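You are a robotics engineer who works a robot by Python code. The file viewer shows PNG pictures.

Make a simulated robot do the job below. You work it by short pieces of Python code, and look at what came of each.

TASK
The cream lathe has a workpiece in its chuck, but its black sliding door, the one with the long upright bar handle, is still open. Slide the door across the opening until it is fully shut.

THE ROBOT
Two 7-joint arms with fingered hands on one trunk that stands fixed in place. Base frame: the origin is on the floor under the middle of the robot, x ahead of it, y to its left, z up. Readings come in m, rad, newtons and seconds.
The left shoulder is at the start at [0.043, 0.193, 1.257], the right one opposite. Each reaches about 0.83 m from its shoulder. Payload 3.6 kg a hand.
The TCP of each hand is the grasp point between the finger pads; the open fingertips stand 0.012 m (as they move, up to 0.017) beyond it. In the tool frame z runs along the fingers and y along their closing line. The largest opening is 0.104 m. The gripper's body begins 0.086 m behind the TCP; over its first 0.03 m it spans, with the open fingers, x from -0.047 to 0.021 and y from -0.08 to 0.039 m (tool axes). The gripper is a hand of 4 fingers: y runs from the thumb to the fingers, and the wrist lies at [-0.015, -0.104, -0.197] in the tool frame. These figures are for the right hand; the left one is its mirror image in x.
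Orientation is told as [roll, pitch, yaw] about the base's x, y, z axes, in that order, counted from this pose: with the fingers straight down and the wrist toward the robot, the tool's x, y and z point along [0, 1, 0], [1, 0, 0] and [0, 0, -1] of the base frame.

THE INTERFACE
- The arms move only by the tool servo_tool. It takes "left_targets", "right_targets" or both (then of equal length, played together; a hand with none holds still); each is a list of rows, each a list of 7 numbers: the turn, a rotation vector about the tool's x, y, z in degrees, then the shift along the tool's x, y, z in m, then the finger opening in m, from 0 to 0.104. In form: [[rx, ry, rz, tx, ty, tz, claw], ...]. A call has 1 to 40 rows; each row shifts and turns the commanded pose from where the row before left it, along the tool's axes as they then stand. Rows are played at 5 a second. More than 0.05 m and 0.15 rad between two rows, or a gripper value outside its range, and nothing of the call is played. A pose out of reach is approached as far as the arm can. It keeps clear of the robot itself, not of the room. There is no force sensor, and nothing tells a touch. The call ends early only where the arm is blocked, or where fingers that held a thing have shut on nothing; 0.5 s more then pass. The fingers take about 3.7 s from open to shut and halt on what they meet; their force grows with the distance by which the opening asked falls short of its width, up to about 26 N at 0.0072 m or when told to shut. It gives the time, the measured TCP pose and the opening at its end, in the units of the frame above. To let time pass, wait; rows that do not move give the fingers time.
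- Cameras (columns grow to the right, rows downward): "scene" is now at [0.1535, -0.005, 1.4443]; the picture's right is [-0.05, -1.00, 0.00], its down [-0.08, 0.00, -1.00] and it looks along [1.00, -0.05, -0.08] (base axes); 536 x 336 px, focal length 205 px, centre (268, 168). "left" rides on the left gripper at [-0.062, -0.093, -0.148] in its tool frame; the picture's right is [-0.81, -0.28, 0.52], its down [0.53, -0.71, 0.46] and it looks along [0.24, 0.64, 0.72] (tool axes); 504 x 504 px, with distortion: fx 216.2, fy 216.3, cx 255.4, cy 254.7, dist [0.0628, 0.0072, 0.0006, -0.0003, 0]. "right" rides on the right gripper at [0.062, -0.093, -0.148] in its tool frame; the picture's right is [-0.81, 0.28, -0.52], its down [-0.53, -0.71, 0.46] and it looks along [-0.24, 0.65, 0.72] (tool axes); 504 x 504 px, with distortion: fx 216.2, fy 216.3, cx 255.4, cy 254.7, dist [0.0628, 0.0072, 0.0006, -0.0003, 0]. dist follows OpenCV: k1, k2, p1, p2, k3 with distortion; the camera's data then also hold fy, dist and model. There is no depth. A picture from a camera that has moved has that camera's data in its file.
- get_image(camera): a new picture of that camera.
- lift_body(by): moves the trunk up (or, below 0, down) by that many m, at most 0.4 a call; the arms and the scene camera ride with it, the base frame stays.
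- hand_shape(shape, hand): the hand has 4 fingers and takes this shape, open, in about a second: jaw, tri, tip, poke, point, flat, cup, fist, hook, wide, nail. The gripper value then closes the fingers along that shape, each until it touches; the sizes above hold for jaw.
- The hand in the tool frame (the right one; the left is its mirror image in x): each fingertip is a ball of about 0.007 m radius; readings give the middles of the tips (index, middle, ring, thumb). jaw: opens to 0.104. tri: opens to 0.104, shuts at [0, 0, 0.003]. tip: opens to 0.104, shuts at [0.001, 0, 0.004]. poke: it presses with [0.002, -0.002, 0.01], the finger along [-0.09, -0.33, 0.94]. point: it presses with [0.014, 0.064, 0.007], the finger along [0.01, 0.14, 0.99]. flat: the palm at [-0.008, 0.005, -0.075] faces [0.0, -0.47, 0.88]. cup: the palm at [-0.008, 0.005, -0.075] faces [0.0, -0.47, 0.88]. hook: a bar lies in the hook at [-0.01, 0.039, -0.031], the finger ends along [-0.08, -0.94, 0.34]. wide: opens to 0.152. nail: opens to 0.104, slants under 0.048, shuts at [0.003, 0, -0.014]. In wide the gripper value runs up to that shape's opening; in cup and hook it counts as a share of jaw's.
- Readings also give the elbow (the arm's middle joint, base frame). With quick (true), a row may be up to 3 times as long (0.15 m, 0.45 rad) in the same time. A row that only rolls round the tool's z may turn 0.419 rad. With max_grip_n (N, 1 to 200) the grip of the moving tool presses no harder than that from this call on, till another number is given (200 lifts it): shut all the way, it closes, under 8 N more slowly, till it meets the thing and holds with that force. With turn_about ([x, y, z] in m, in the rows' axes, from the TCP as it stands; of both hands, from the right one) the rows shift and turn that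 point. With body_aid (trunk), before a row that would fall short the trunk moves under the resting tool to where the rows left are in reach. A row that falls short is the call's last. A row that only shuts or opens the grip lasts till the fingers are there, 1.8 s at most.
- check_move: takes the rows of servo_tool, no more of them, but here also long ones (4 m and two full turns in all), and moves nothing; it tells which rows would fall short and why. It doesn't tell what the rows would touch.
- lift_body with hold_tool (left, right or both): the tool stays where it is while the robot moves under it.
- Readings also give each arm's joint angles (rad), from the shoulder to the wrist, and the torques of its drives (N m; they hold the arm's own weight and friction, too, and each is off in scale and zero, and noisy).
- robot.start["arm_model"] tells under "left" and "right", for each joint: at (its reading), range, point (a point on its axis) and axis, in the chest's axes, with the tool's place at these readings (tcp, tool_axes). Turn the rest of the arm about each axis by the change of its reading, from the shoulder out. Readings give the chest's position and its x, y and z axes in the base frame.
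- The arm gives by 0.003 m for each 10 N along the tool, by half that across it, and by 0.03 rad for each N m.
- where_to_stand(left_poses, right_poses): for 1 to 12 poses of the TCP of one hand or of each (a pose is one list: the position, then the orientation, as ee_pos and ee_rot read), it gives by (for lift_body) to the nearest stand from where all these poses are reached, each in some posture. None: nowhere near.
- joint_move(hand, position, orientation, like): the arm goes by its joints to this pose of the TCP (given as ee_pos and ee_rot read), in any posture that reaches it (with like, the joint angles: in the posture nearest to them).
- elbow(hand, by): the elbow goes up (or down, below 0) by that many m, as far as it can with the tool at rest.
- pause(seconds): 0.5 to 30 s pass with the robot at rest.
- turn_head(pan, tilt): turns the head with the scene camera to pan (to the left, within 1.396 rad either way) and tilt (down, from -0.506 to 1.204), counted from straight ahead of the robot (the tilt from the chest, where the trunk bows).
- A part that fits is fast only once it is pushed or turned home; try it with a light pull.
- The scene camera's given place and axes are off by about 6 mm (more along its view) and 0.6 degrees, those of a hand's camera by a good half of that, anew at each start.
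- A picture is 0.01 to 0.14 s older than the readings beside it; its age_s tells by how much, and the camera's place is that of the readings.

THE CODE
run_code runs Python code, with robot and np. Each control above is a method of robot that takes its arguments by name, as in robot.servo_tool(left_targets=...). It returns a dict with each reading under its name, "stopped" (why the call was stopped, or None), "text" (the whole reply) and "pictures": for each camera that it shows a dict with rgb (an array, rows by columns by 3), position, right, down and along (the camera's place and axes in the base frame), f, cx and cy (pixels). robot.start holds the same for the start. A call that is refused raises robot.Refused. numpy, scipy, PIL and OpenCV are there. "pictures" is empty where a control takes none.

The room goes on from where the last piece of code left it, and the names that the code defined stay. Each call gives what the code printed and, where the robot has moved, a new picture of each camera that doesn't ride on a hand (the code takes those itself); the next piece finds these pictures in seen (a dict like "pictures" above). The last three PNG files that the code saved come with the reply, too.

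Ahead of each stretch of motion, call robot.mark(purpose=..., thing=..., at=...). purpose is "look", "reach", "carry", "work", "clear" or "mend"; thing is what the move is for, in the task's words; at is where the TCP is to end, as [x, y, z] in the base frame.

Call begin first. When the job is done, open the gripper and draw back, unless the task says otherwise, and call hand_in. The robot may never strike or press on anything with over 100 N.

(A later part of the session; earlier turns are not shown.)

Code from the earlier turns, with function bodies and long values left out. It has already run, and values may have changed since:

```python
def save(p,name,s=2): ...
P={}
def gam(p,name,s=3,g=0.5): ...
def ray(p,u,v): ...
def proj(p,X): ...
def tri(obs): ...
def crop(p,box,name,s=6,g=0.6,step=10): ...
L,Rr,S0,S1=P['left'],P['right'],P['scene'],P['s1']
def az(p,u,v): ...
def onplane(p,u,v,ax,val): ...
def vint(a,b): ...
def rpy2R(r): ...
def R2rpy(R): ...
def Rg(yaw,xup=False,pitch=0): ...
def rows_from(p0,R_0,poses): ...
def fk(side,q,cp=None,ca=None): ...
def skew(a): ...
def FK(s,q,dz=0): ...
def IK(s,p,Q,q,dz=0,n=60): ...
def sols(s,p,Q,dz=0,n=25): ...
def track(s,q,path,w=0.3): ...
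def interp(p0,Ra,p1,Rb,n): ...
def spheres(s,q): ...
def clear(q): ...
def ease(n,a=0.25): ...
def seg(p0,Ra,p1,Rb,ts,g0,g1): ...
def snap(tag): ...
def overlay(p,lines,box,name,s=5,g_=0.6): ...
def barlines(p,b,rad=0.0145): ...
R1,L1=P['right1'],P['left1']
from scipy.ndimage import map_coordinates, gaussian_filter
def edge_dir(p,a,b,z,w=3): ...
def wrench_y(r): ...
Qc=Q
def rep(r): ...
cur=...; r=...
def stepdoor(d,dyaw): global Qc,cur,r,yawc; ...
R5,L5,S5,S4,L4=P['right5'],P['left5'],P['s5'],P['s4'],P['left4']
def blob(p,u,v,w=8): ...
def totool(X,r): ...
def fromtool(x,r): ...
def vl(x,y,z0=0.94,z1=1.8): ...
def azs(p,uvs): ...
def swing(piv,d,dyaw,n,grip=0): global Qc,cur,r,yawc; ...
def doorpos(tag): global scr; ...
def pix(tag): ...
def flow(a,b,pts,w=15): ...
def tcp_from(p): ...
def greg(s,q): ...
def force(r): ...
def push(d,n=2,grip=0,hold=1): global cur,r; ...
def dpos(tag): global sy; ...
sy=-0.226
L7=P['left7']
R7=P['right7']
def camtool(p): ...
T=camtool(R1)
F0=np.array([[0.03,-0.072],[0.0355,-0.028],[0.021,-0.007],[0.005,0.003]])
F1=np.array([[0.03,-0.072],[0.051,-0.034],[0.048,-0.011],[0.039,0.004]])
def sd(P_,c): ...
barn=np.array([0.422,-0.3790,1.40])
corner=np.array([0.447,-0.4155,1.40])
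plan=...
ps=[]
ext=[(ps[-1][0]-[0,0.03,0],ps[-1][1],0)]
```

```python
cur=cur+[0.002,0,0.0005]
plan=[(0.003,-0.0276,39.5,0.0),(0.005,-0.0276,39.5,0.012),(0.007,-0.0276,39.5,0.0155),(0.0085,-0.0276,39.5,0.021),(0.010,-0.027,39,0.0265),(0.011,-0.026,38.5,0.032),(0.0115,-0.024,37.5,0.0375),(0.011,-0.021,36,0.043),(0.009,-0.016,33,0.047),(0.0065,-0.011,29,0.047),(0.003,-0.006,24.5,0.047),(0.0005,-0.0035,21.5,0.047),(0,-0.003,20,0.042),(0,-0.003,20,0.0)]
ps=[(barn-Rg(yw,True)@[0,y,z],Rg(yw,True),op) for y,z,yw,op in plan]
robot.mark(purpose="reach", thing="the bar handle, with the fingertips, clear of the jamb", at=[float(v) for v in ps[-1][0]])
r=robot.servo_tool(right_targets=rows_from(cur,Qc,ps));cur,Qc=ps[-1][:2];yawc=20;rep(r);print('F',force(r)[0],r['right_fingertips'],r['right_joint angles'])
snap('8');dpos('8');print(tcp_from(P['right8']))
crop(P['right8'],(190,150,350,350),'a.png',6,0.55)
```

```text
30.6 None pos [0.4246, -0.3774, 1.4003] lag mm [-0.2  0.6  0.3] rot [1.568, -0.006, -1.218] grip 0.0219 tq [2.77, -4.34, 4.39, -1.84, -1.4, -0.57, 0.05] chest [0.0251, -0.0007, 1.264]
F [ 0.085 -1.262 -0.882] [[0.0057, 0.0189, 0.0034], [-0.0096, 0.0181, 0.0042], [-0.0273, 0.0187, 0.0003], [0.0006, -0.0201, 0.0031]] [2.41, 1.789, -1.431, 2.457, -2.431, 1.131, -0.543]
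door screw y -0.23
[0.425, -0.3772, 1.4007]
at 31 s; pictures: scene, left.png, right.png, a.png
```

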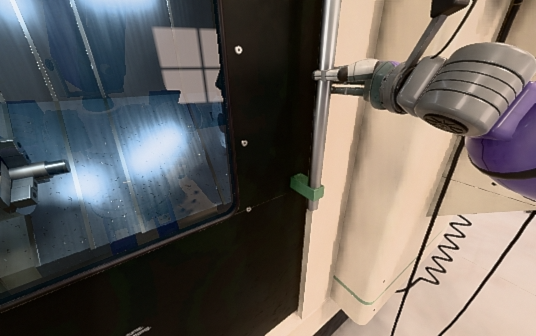

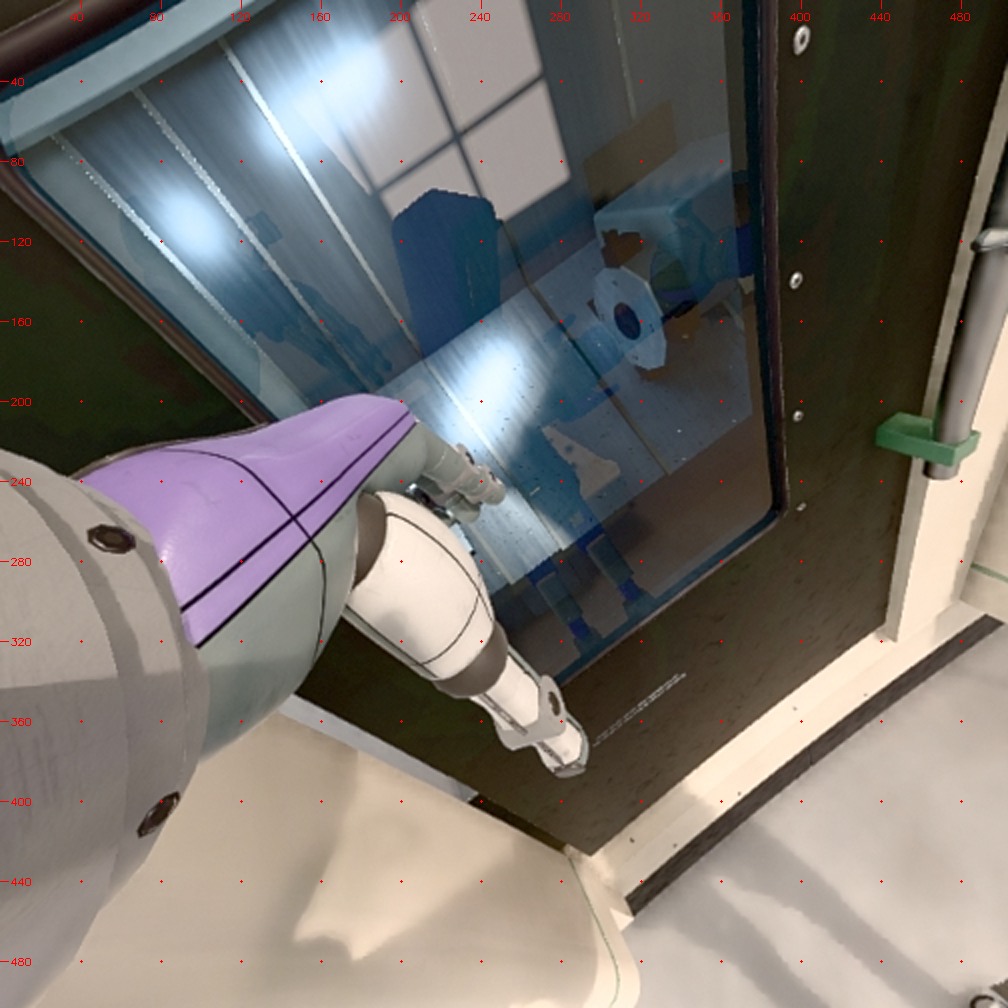

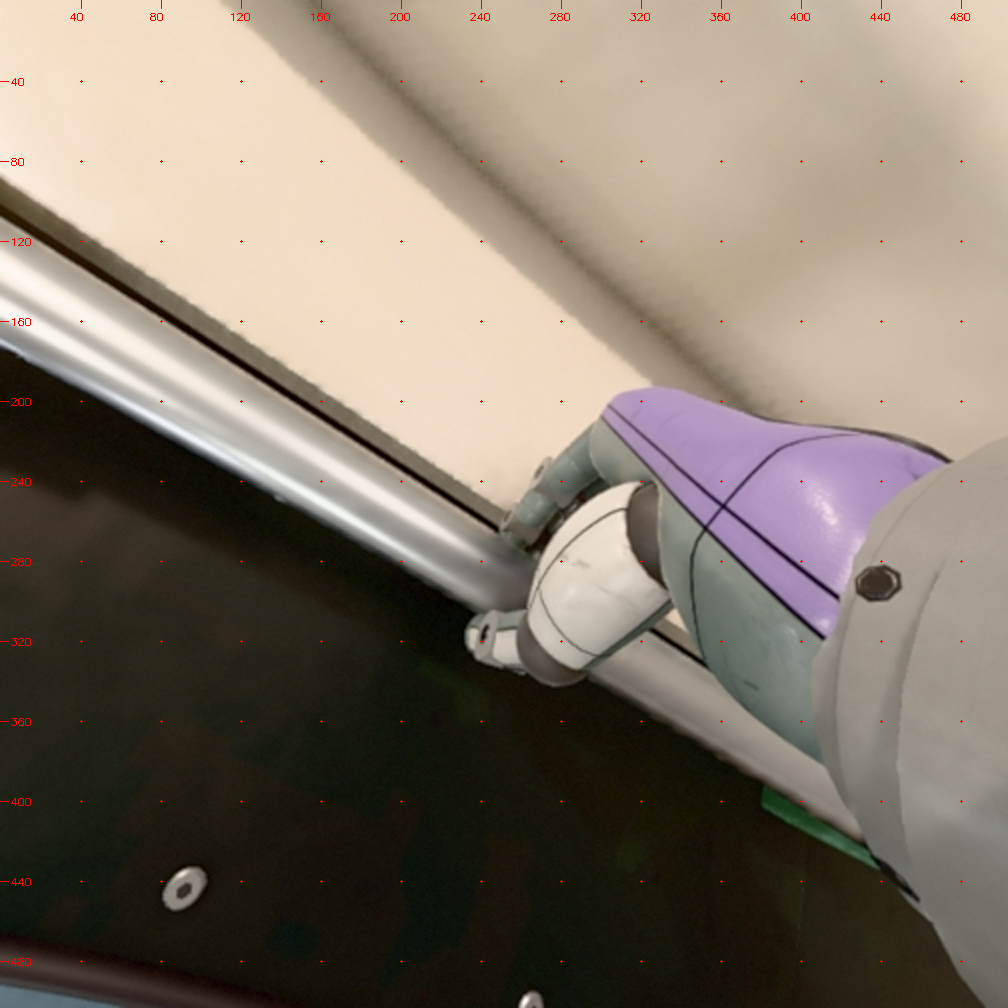

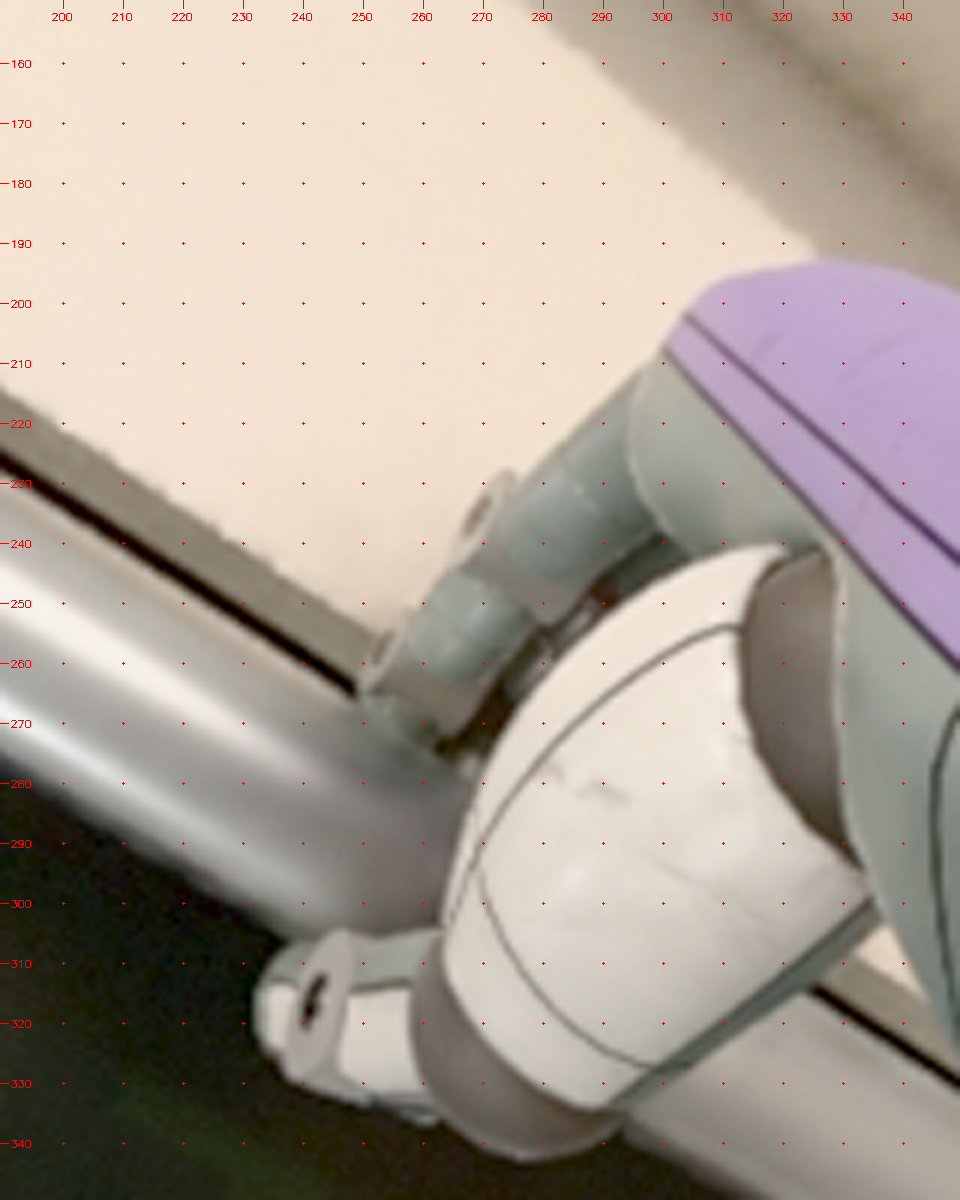

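```python
robot.mark(purpose="work", thing="the black sliding door, to its end stop", at=[0.425,-0.395,1.40])
push(0.021,3);snap('9');dpos('9');print(tcp_from(P['right9']))
crop(P['right9'],(190,150,470,460),'a.png',4,0.55)
```

```text
31.6 None pos [0.425, -0.3825, 1.4011] lag mm [ 0.2 16.5  1.1] rot [1.561, -0.012, -1.195] grip 0.02 tq [3.58, 6.74, 6.38, -9.7, -4.83, 3.84, 0.21] chest [0.0254, 0.0036, 1.2626]
F [-14.201 -25.071  -0.176] [[0.0061, 0.013, 0.0023], [-0.0116, 0.0139, 0.0029], [-0.0271, 0.0151, -0.0012], [0.0, -0.0249, 0.0029]]
door screw y -0.2362
[0.427, -0.3825, 1.4008]
at 32 s; pictures: scene, left.png, right.png, a.png
```

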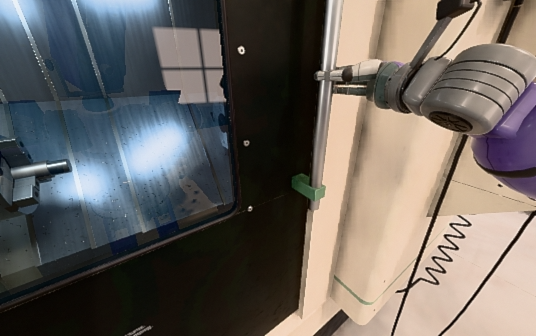

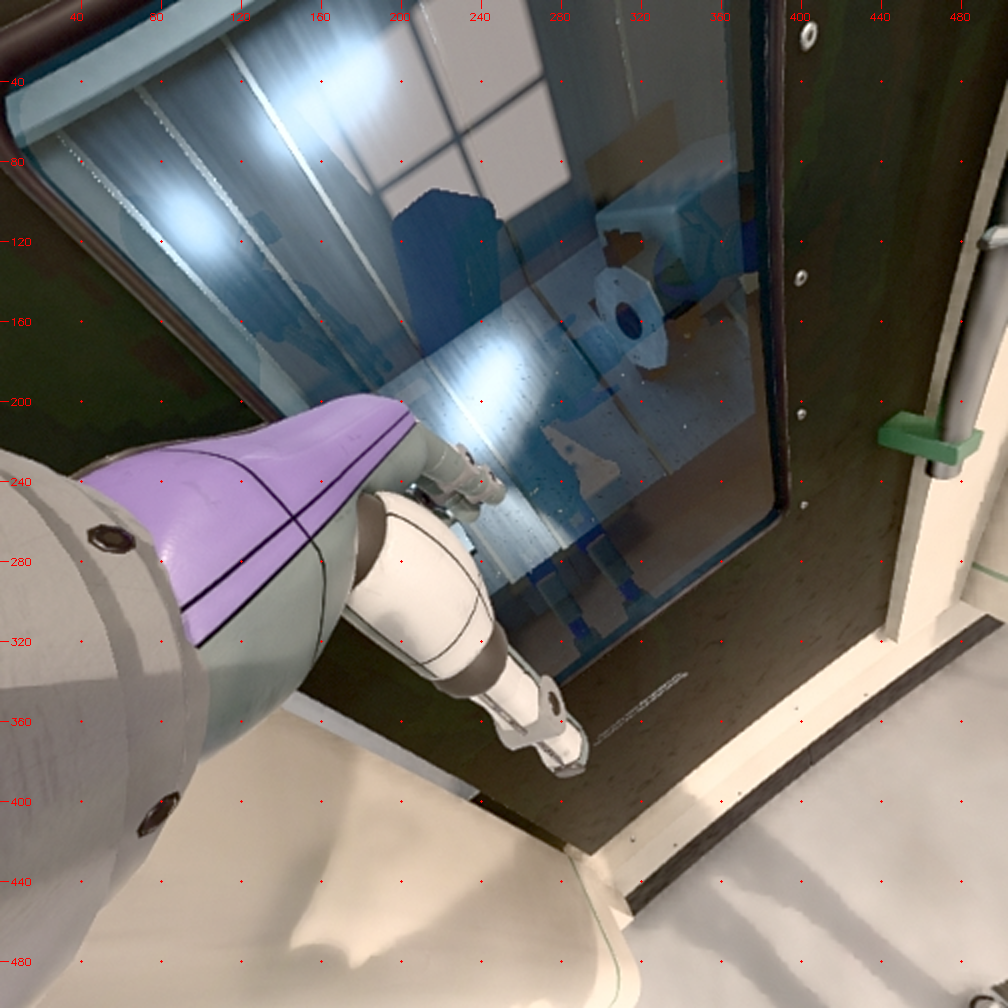

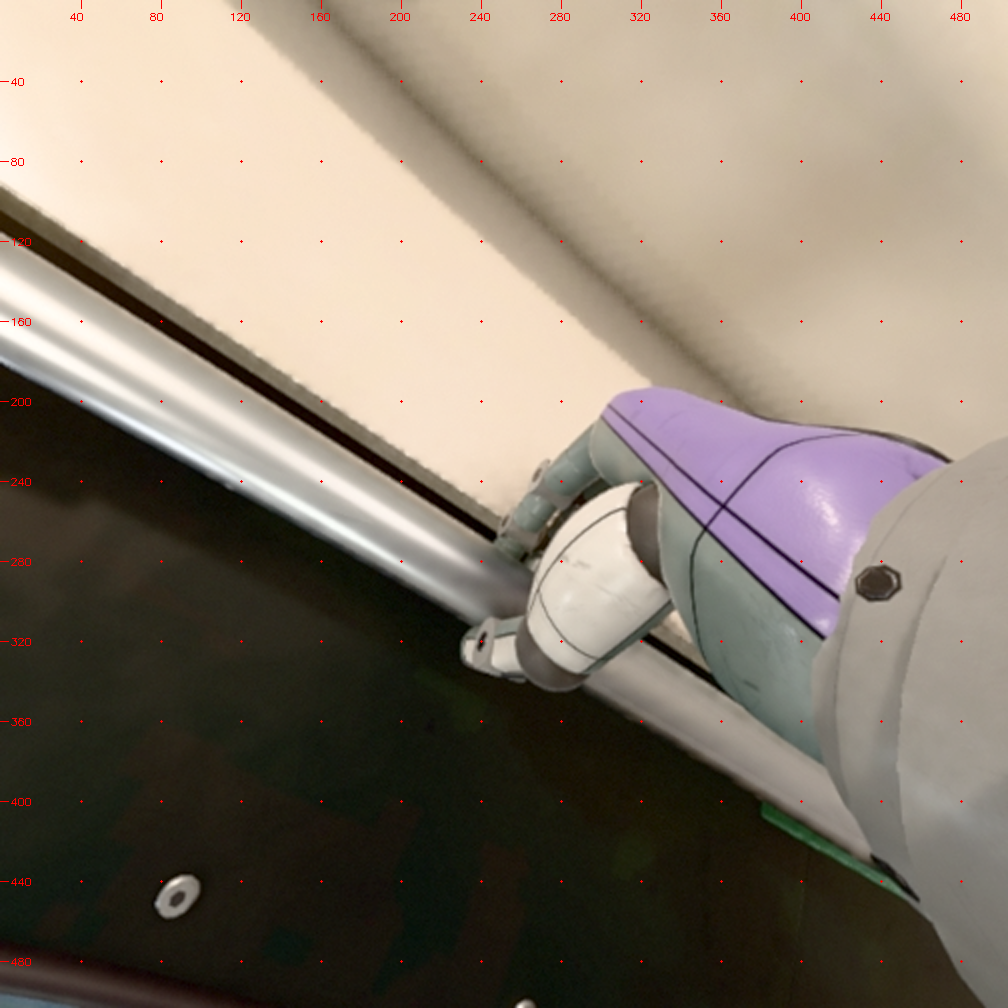

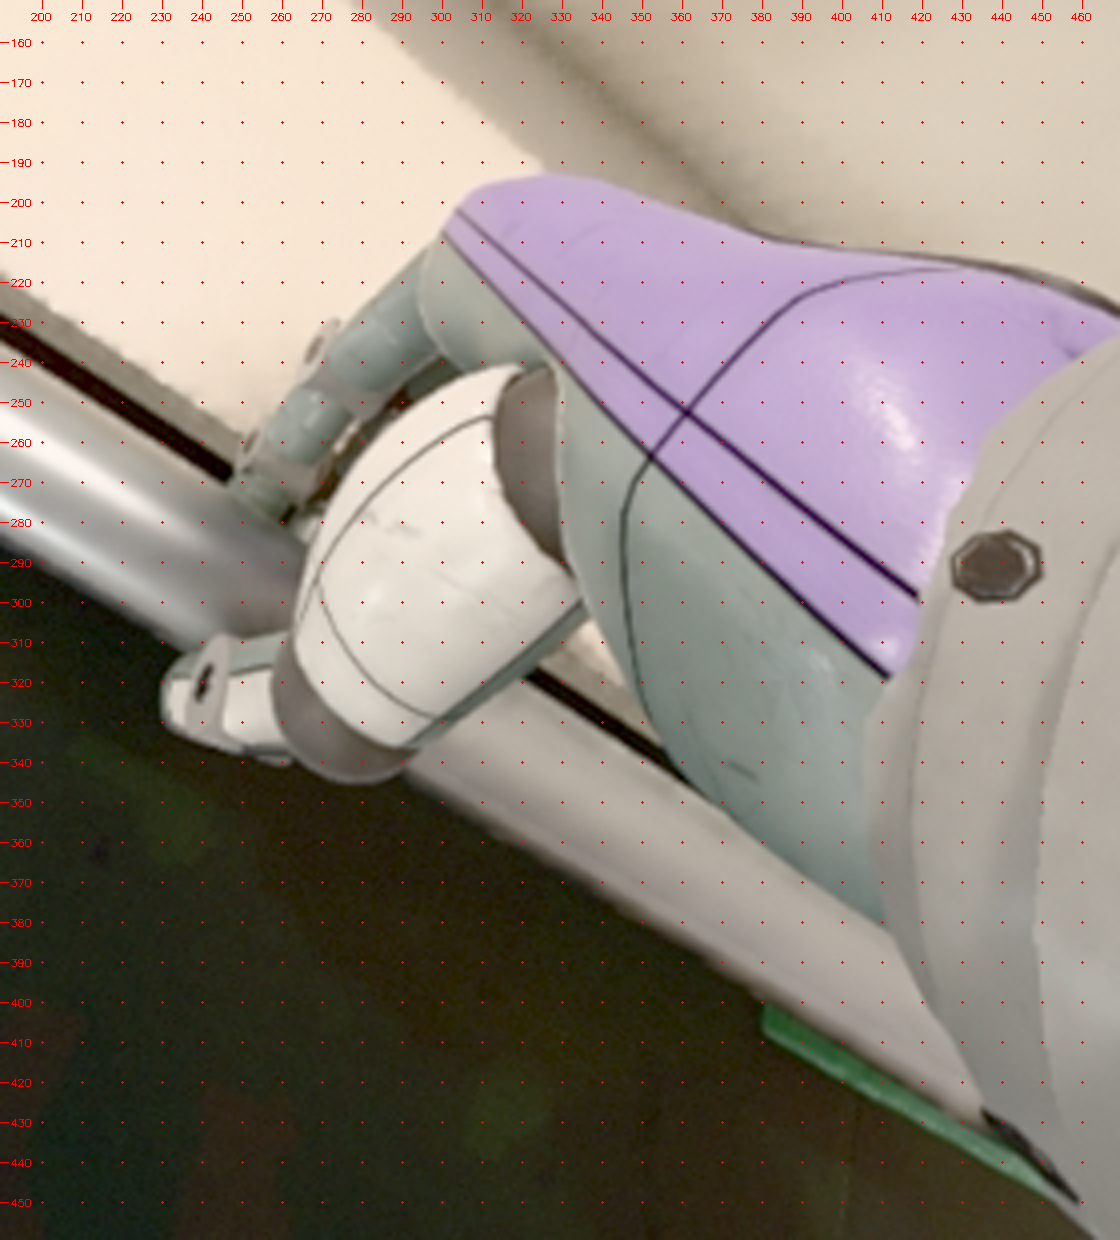

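```python
push(0.011,2);snap('10');dpos('10');print(tcp_from(P['right10']),'door, trunk lean removed',sy+r['chest position'][1])
```

```text
32.7 None pos [0.4263, -0.3881, 1.4022] lag mm [ 1.5 21.9  2.2] rot [1.563, -0.015, -1.2] grip 0.0184 tq [2.99, 9.29, 5.58, -12.36, -5.65, 5.49, 0.34] chest [0.0249, 0.0038, 1.2629]
F [-14.747 -32.458  -1.842] [[0.0047, 0.0079, 0.0006], [-0.0114, 0.0088, 0.0014], [-0.0265, 0.0103, -0.0013], [-0.0002, -0.0313, 0.0041]]
door screw y -0.2366
[0.4275, -0.3896, 1.4012] door, trunk lean removed -0.23275201870670878
at 33 s; pictures: scene, left.png, right.png
```

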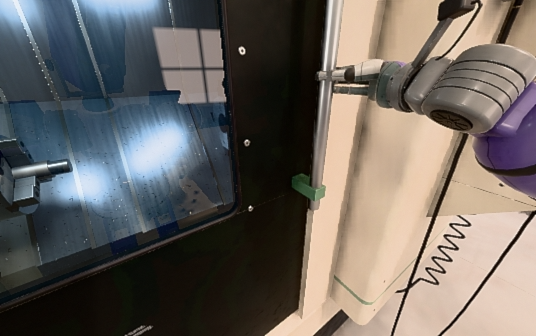

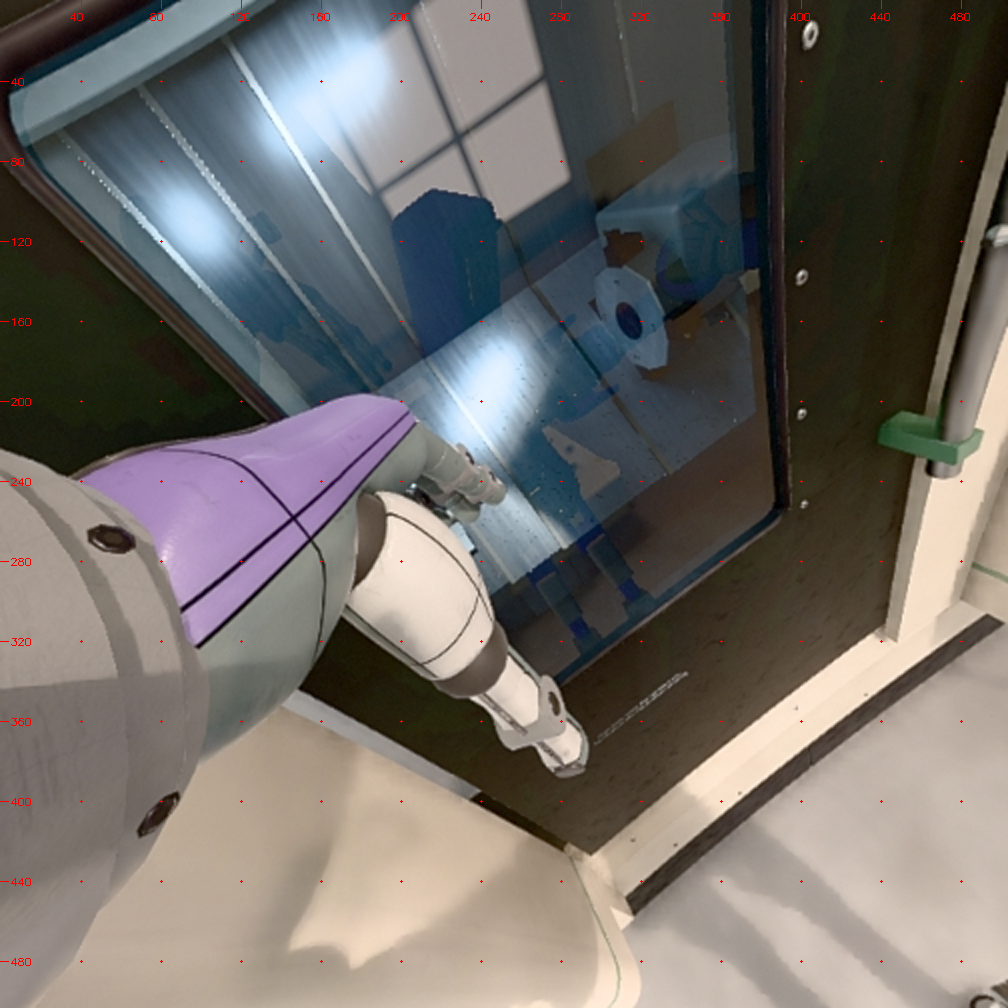

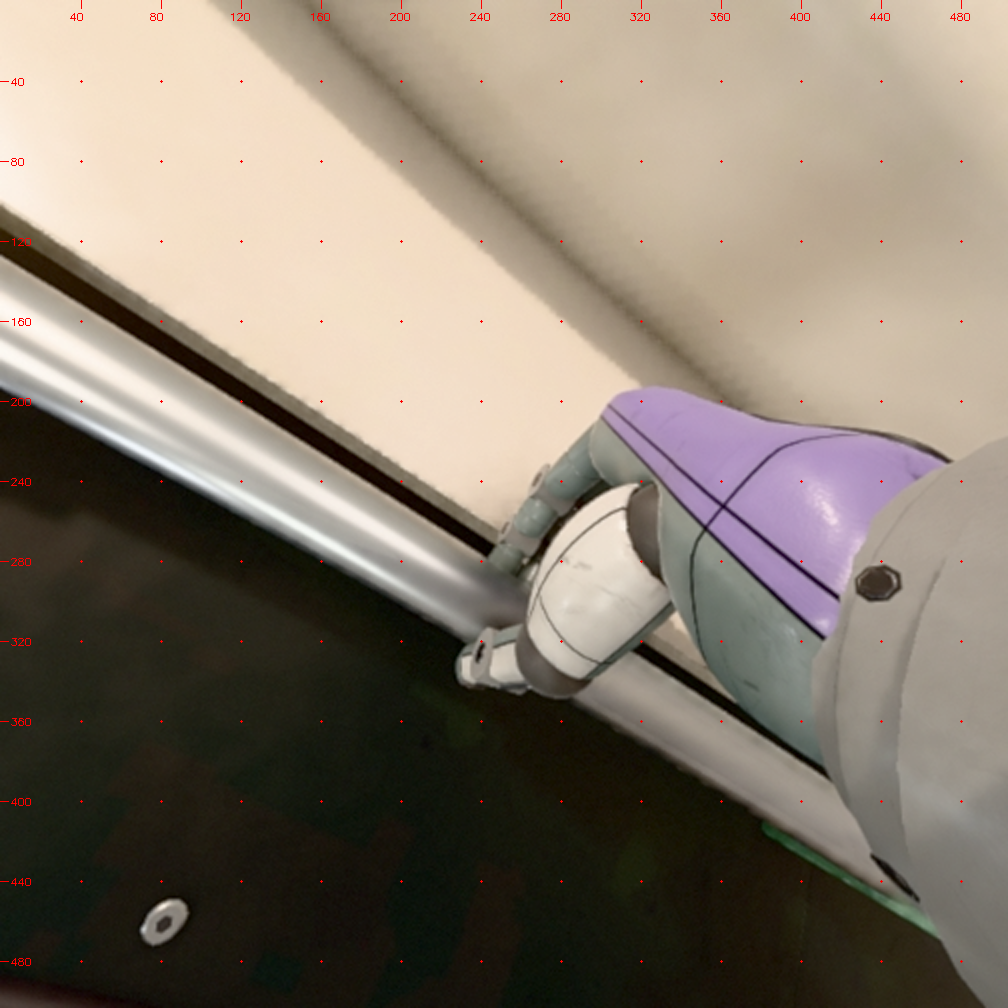

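```python
Q20=Rg(20,True)
ps=[([0.4248,-0.400,1.40],Q20,0.028),([0.4245,-0.390,1.40],Q20,0.034),([0.424,-0.383,1.40],Q20,0.040),([0.423,-0.380,1.40],Q20,0.046),
    ([0.420,-0.380,1.401],Rg(20.5,True),0.050),([0.413,-0.382,1.404],Rg(22,True),0.055),([0.403,-0.386,1.410],Rg(24,True),0.061),([0.390,-0.391,1.418],Rg(26.5,True),0.067),
    ([0.376,-0.395,1.427],Rg(29,True),0.073),([0.362,-0.398,1.436],Rg(31,True),0.079),([0.349,-0.400,1.444],Rg(33,True),0.085),([0.339,-0.401,1.450],Rg(34,True),0.091),([0.333,-0.402,1.454],Rg(34.7,True),0.097),([0.33,-0.402,1.456],Rg(35,True),0.103)]
rows=rows_from(cur,Qc,ps);c=robot.check_move(right_targets=rows)['text'];print(c)
if c.startswith('every'):
    robot.mark(purpose="clear", thing="the door's bar handle", at=ps[-1][0])
    r=robot.servo_tool(right_targets=rows);cur,Qc=np.array(ps[-1][0]),ps[-1][1];print(r['text'])
    snap('11');dpos('11');print('door, trunk lean removed',sy+r['chest position'][1])
```

```text
every row is in reach
right fingertips at the last pose, as now bent (base frame): [[0.335, -0.408, 1.461], [0.336, -0.409, 1.445], [0.335, -0.411, 1.429], [0.315, -0.374, 1.455]]
t: 36.0
left_ee_pos: [0.2891, 0.1402, 1.5405]
left_ee_rot: [-0.151, -0.186, -0.247]
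left_grip_width: 0.1036
left_shape: jaw
left_fingertips: [[-0.0062, 0.0581, 0.0034], [0.0107, 0.0591, 0.0039], [0.0285, 0.0594, 0.0008], [0.0002, -0.0596, 0.002]]
left_joint angles: [2.824, 0.709, -0.995, 1.55, 1.881, -1.983, 0.93]
left_joint torques: [7.59, -3.09, 0.94, -2.45, -0.67, 0.84, 0.05]
left_elbow: [0.1814, 0.3774, 1.4713]
right_ee_pos: [0.3303, -0.4015, 1.4552]
right_ee_rot: [1.565, -0.001, -0.96]
right_grip_width: 0.0982
right_shape: jaw
right_fingertips: [[0.0057, 0.058, 0.0024], [-0.0119, 0.0582, 0.0037], [-0.0285, 0.0591, 0.0], [-0.0002, -0.0589, 0.0021]]
right_joint angles: [2.541, 1.993, -1.155, 2.271, -1.635, 1.026, -1.19]
right_joint torques: [-0.44, -7.38, 3.1, -1.67, -0.51, -1.15, -0.04]
right_elbow: [-0.0449, -0.4857, 1.2028]
right joints allow a turn about the tool's z of: [5.934, -0.698]
trunk travel left (down, up): [-0.482, 0.054]
chest position: [0.0242, -0.0005, 1.2643]
chest axes: [[0.9482, 0.0, -0.3177], [0.0, 1.0, 0.0], [0.3177, 0.0, 0.9482]]
head pan, tilt: [-0.6, 0.45]
door screw y -0.2297
door, trunk lean removed -0.23017923275434843
at 36 s; pictures: scene, left.png, right.png
```

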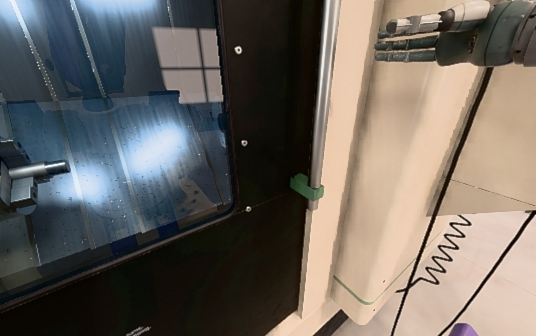

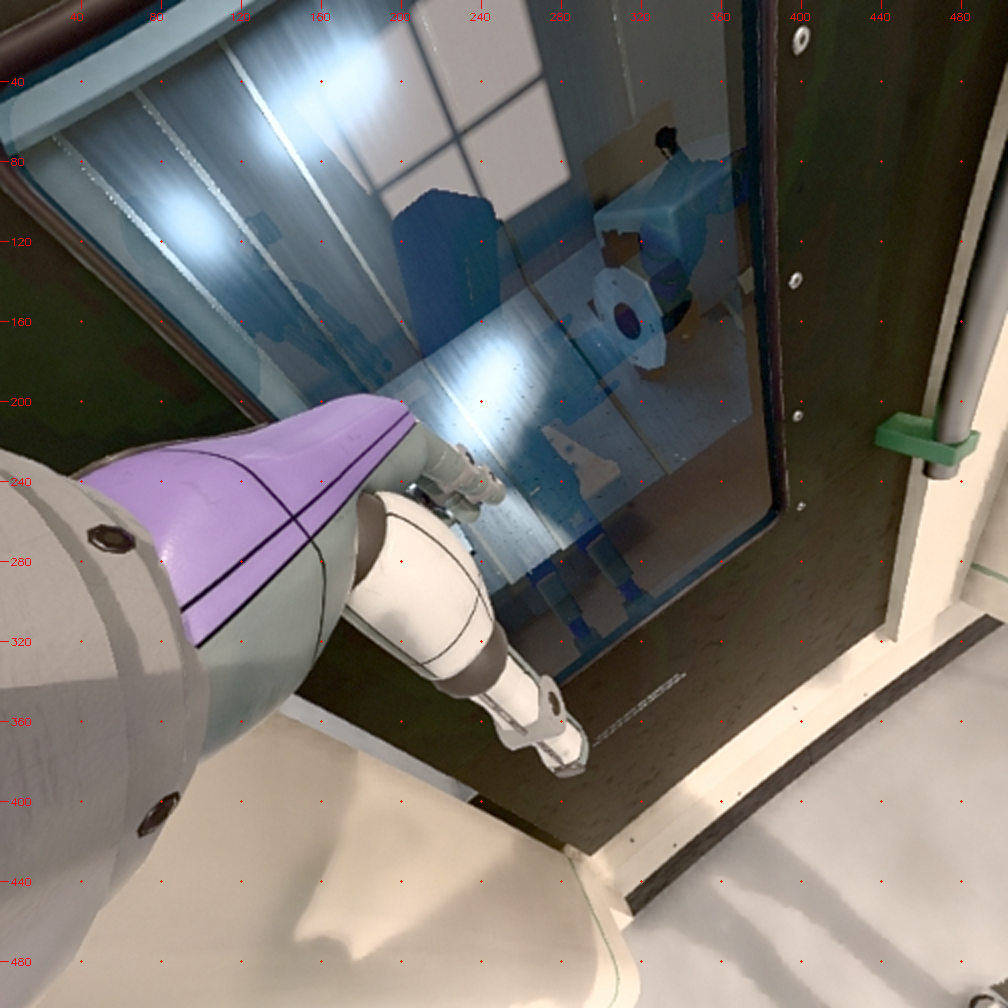

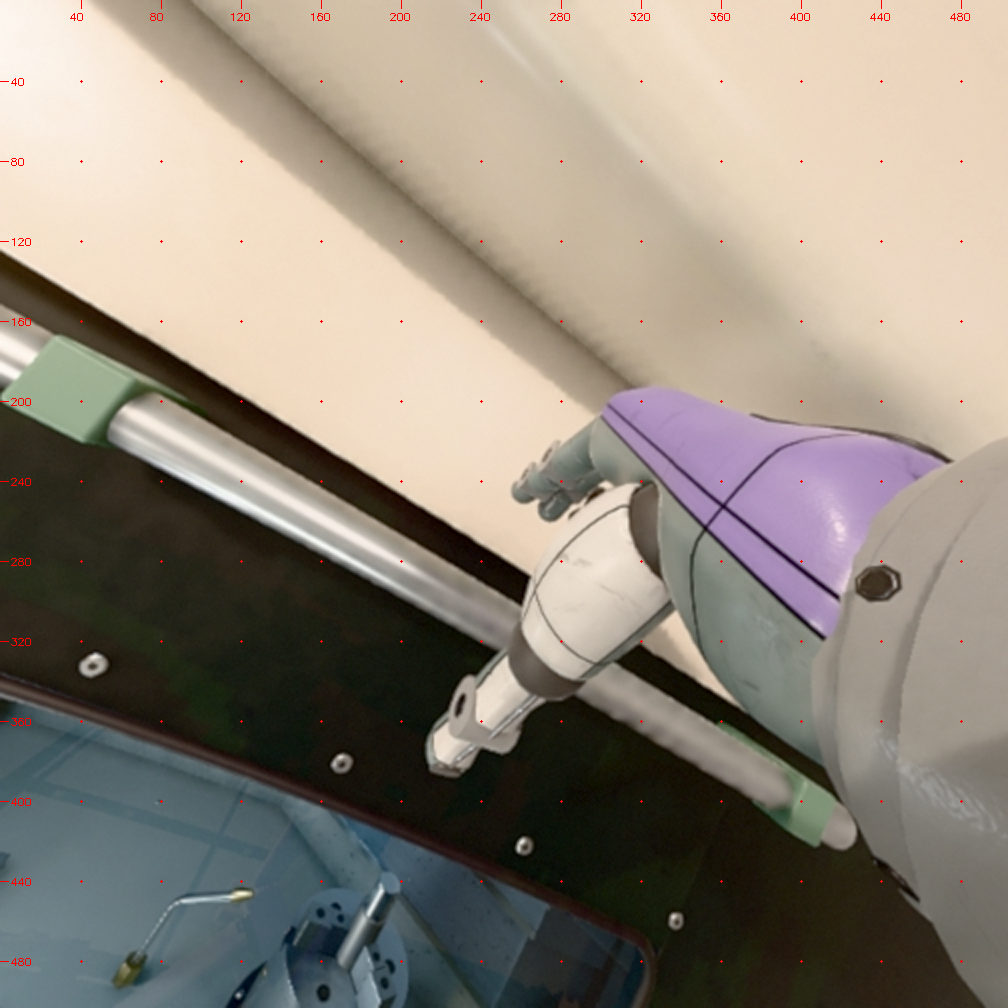

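```python
P['left12']=robot.get_image(camera='left')['pictures']['left']
def slit(p):
    ys=np.linspace(0.345,0.405,241);G=p['rgb'].astype(float);acc=[]
    for z in np.linspace(1.2,1.38,30):
        uv=proj(L5,np.c_[np.full_like(ys,0.482),ys,np.full_like(ys,z)])
        acc.append([map_coordinates(G[...,c],[uv[:,1],uv[:,0]],order=1) for c in range(3)])
    a=np.mean(acc,0);lum=a.mean(0);ch=(a[0]-a[2])
    e1=ys[np.argmax(lum>0.5*(lum[:20].mean()+lum[130:150].mean()))]
    k=130+np.argmax(ch[130:]>0.5*(ch[120:140].mean()+ch[-20:].mean()))
    return round(e1,4),round(ys[k],4),round(ys[k]-e1,4)
for t in ['6','7','8','9','10','11','12']: print(t,slit(P['left'+t]))
```

```text
6 (np.float64(0.3732), np.float64(0.3872), np.float64(0.014))
7 (np.float64(0.367), np.float64(0.388), np.float64(0.021))
8 (np.float64(0.368), np.float64(0.389), np.float64(0.021))
9 (np.float64(0.364), np.float64(0.385), np.float64(0.021))
10 (np.float64(0.3625), np.float64(0.3835), np.float64(0.021))
11 (np.float64(0.3678), np.float64(0.3888), np.float64(0.021))
12 (np.float64(0.3678), np.float64(0.3888), np.float64(0.021))
at 36 s; pictures: none, as the robot has not moved
```

Request:
hand_in()

```text
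Handed in.
```

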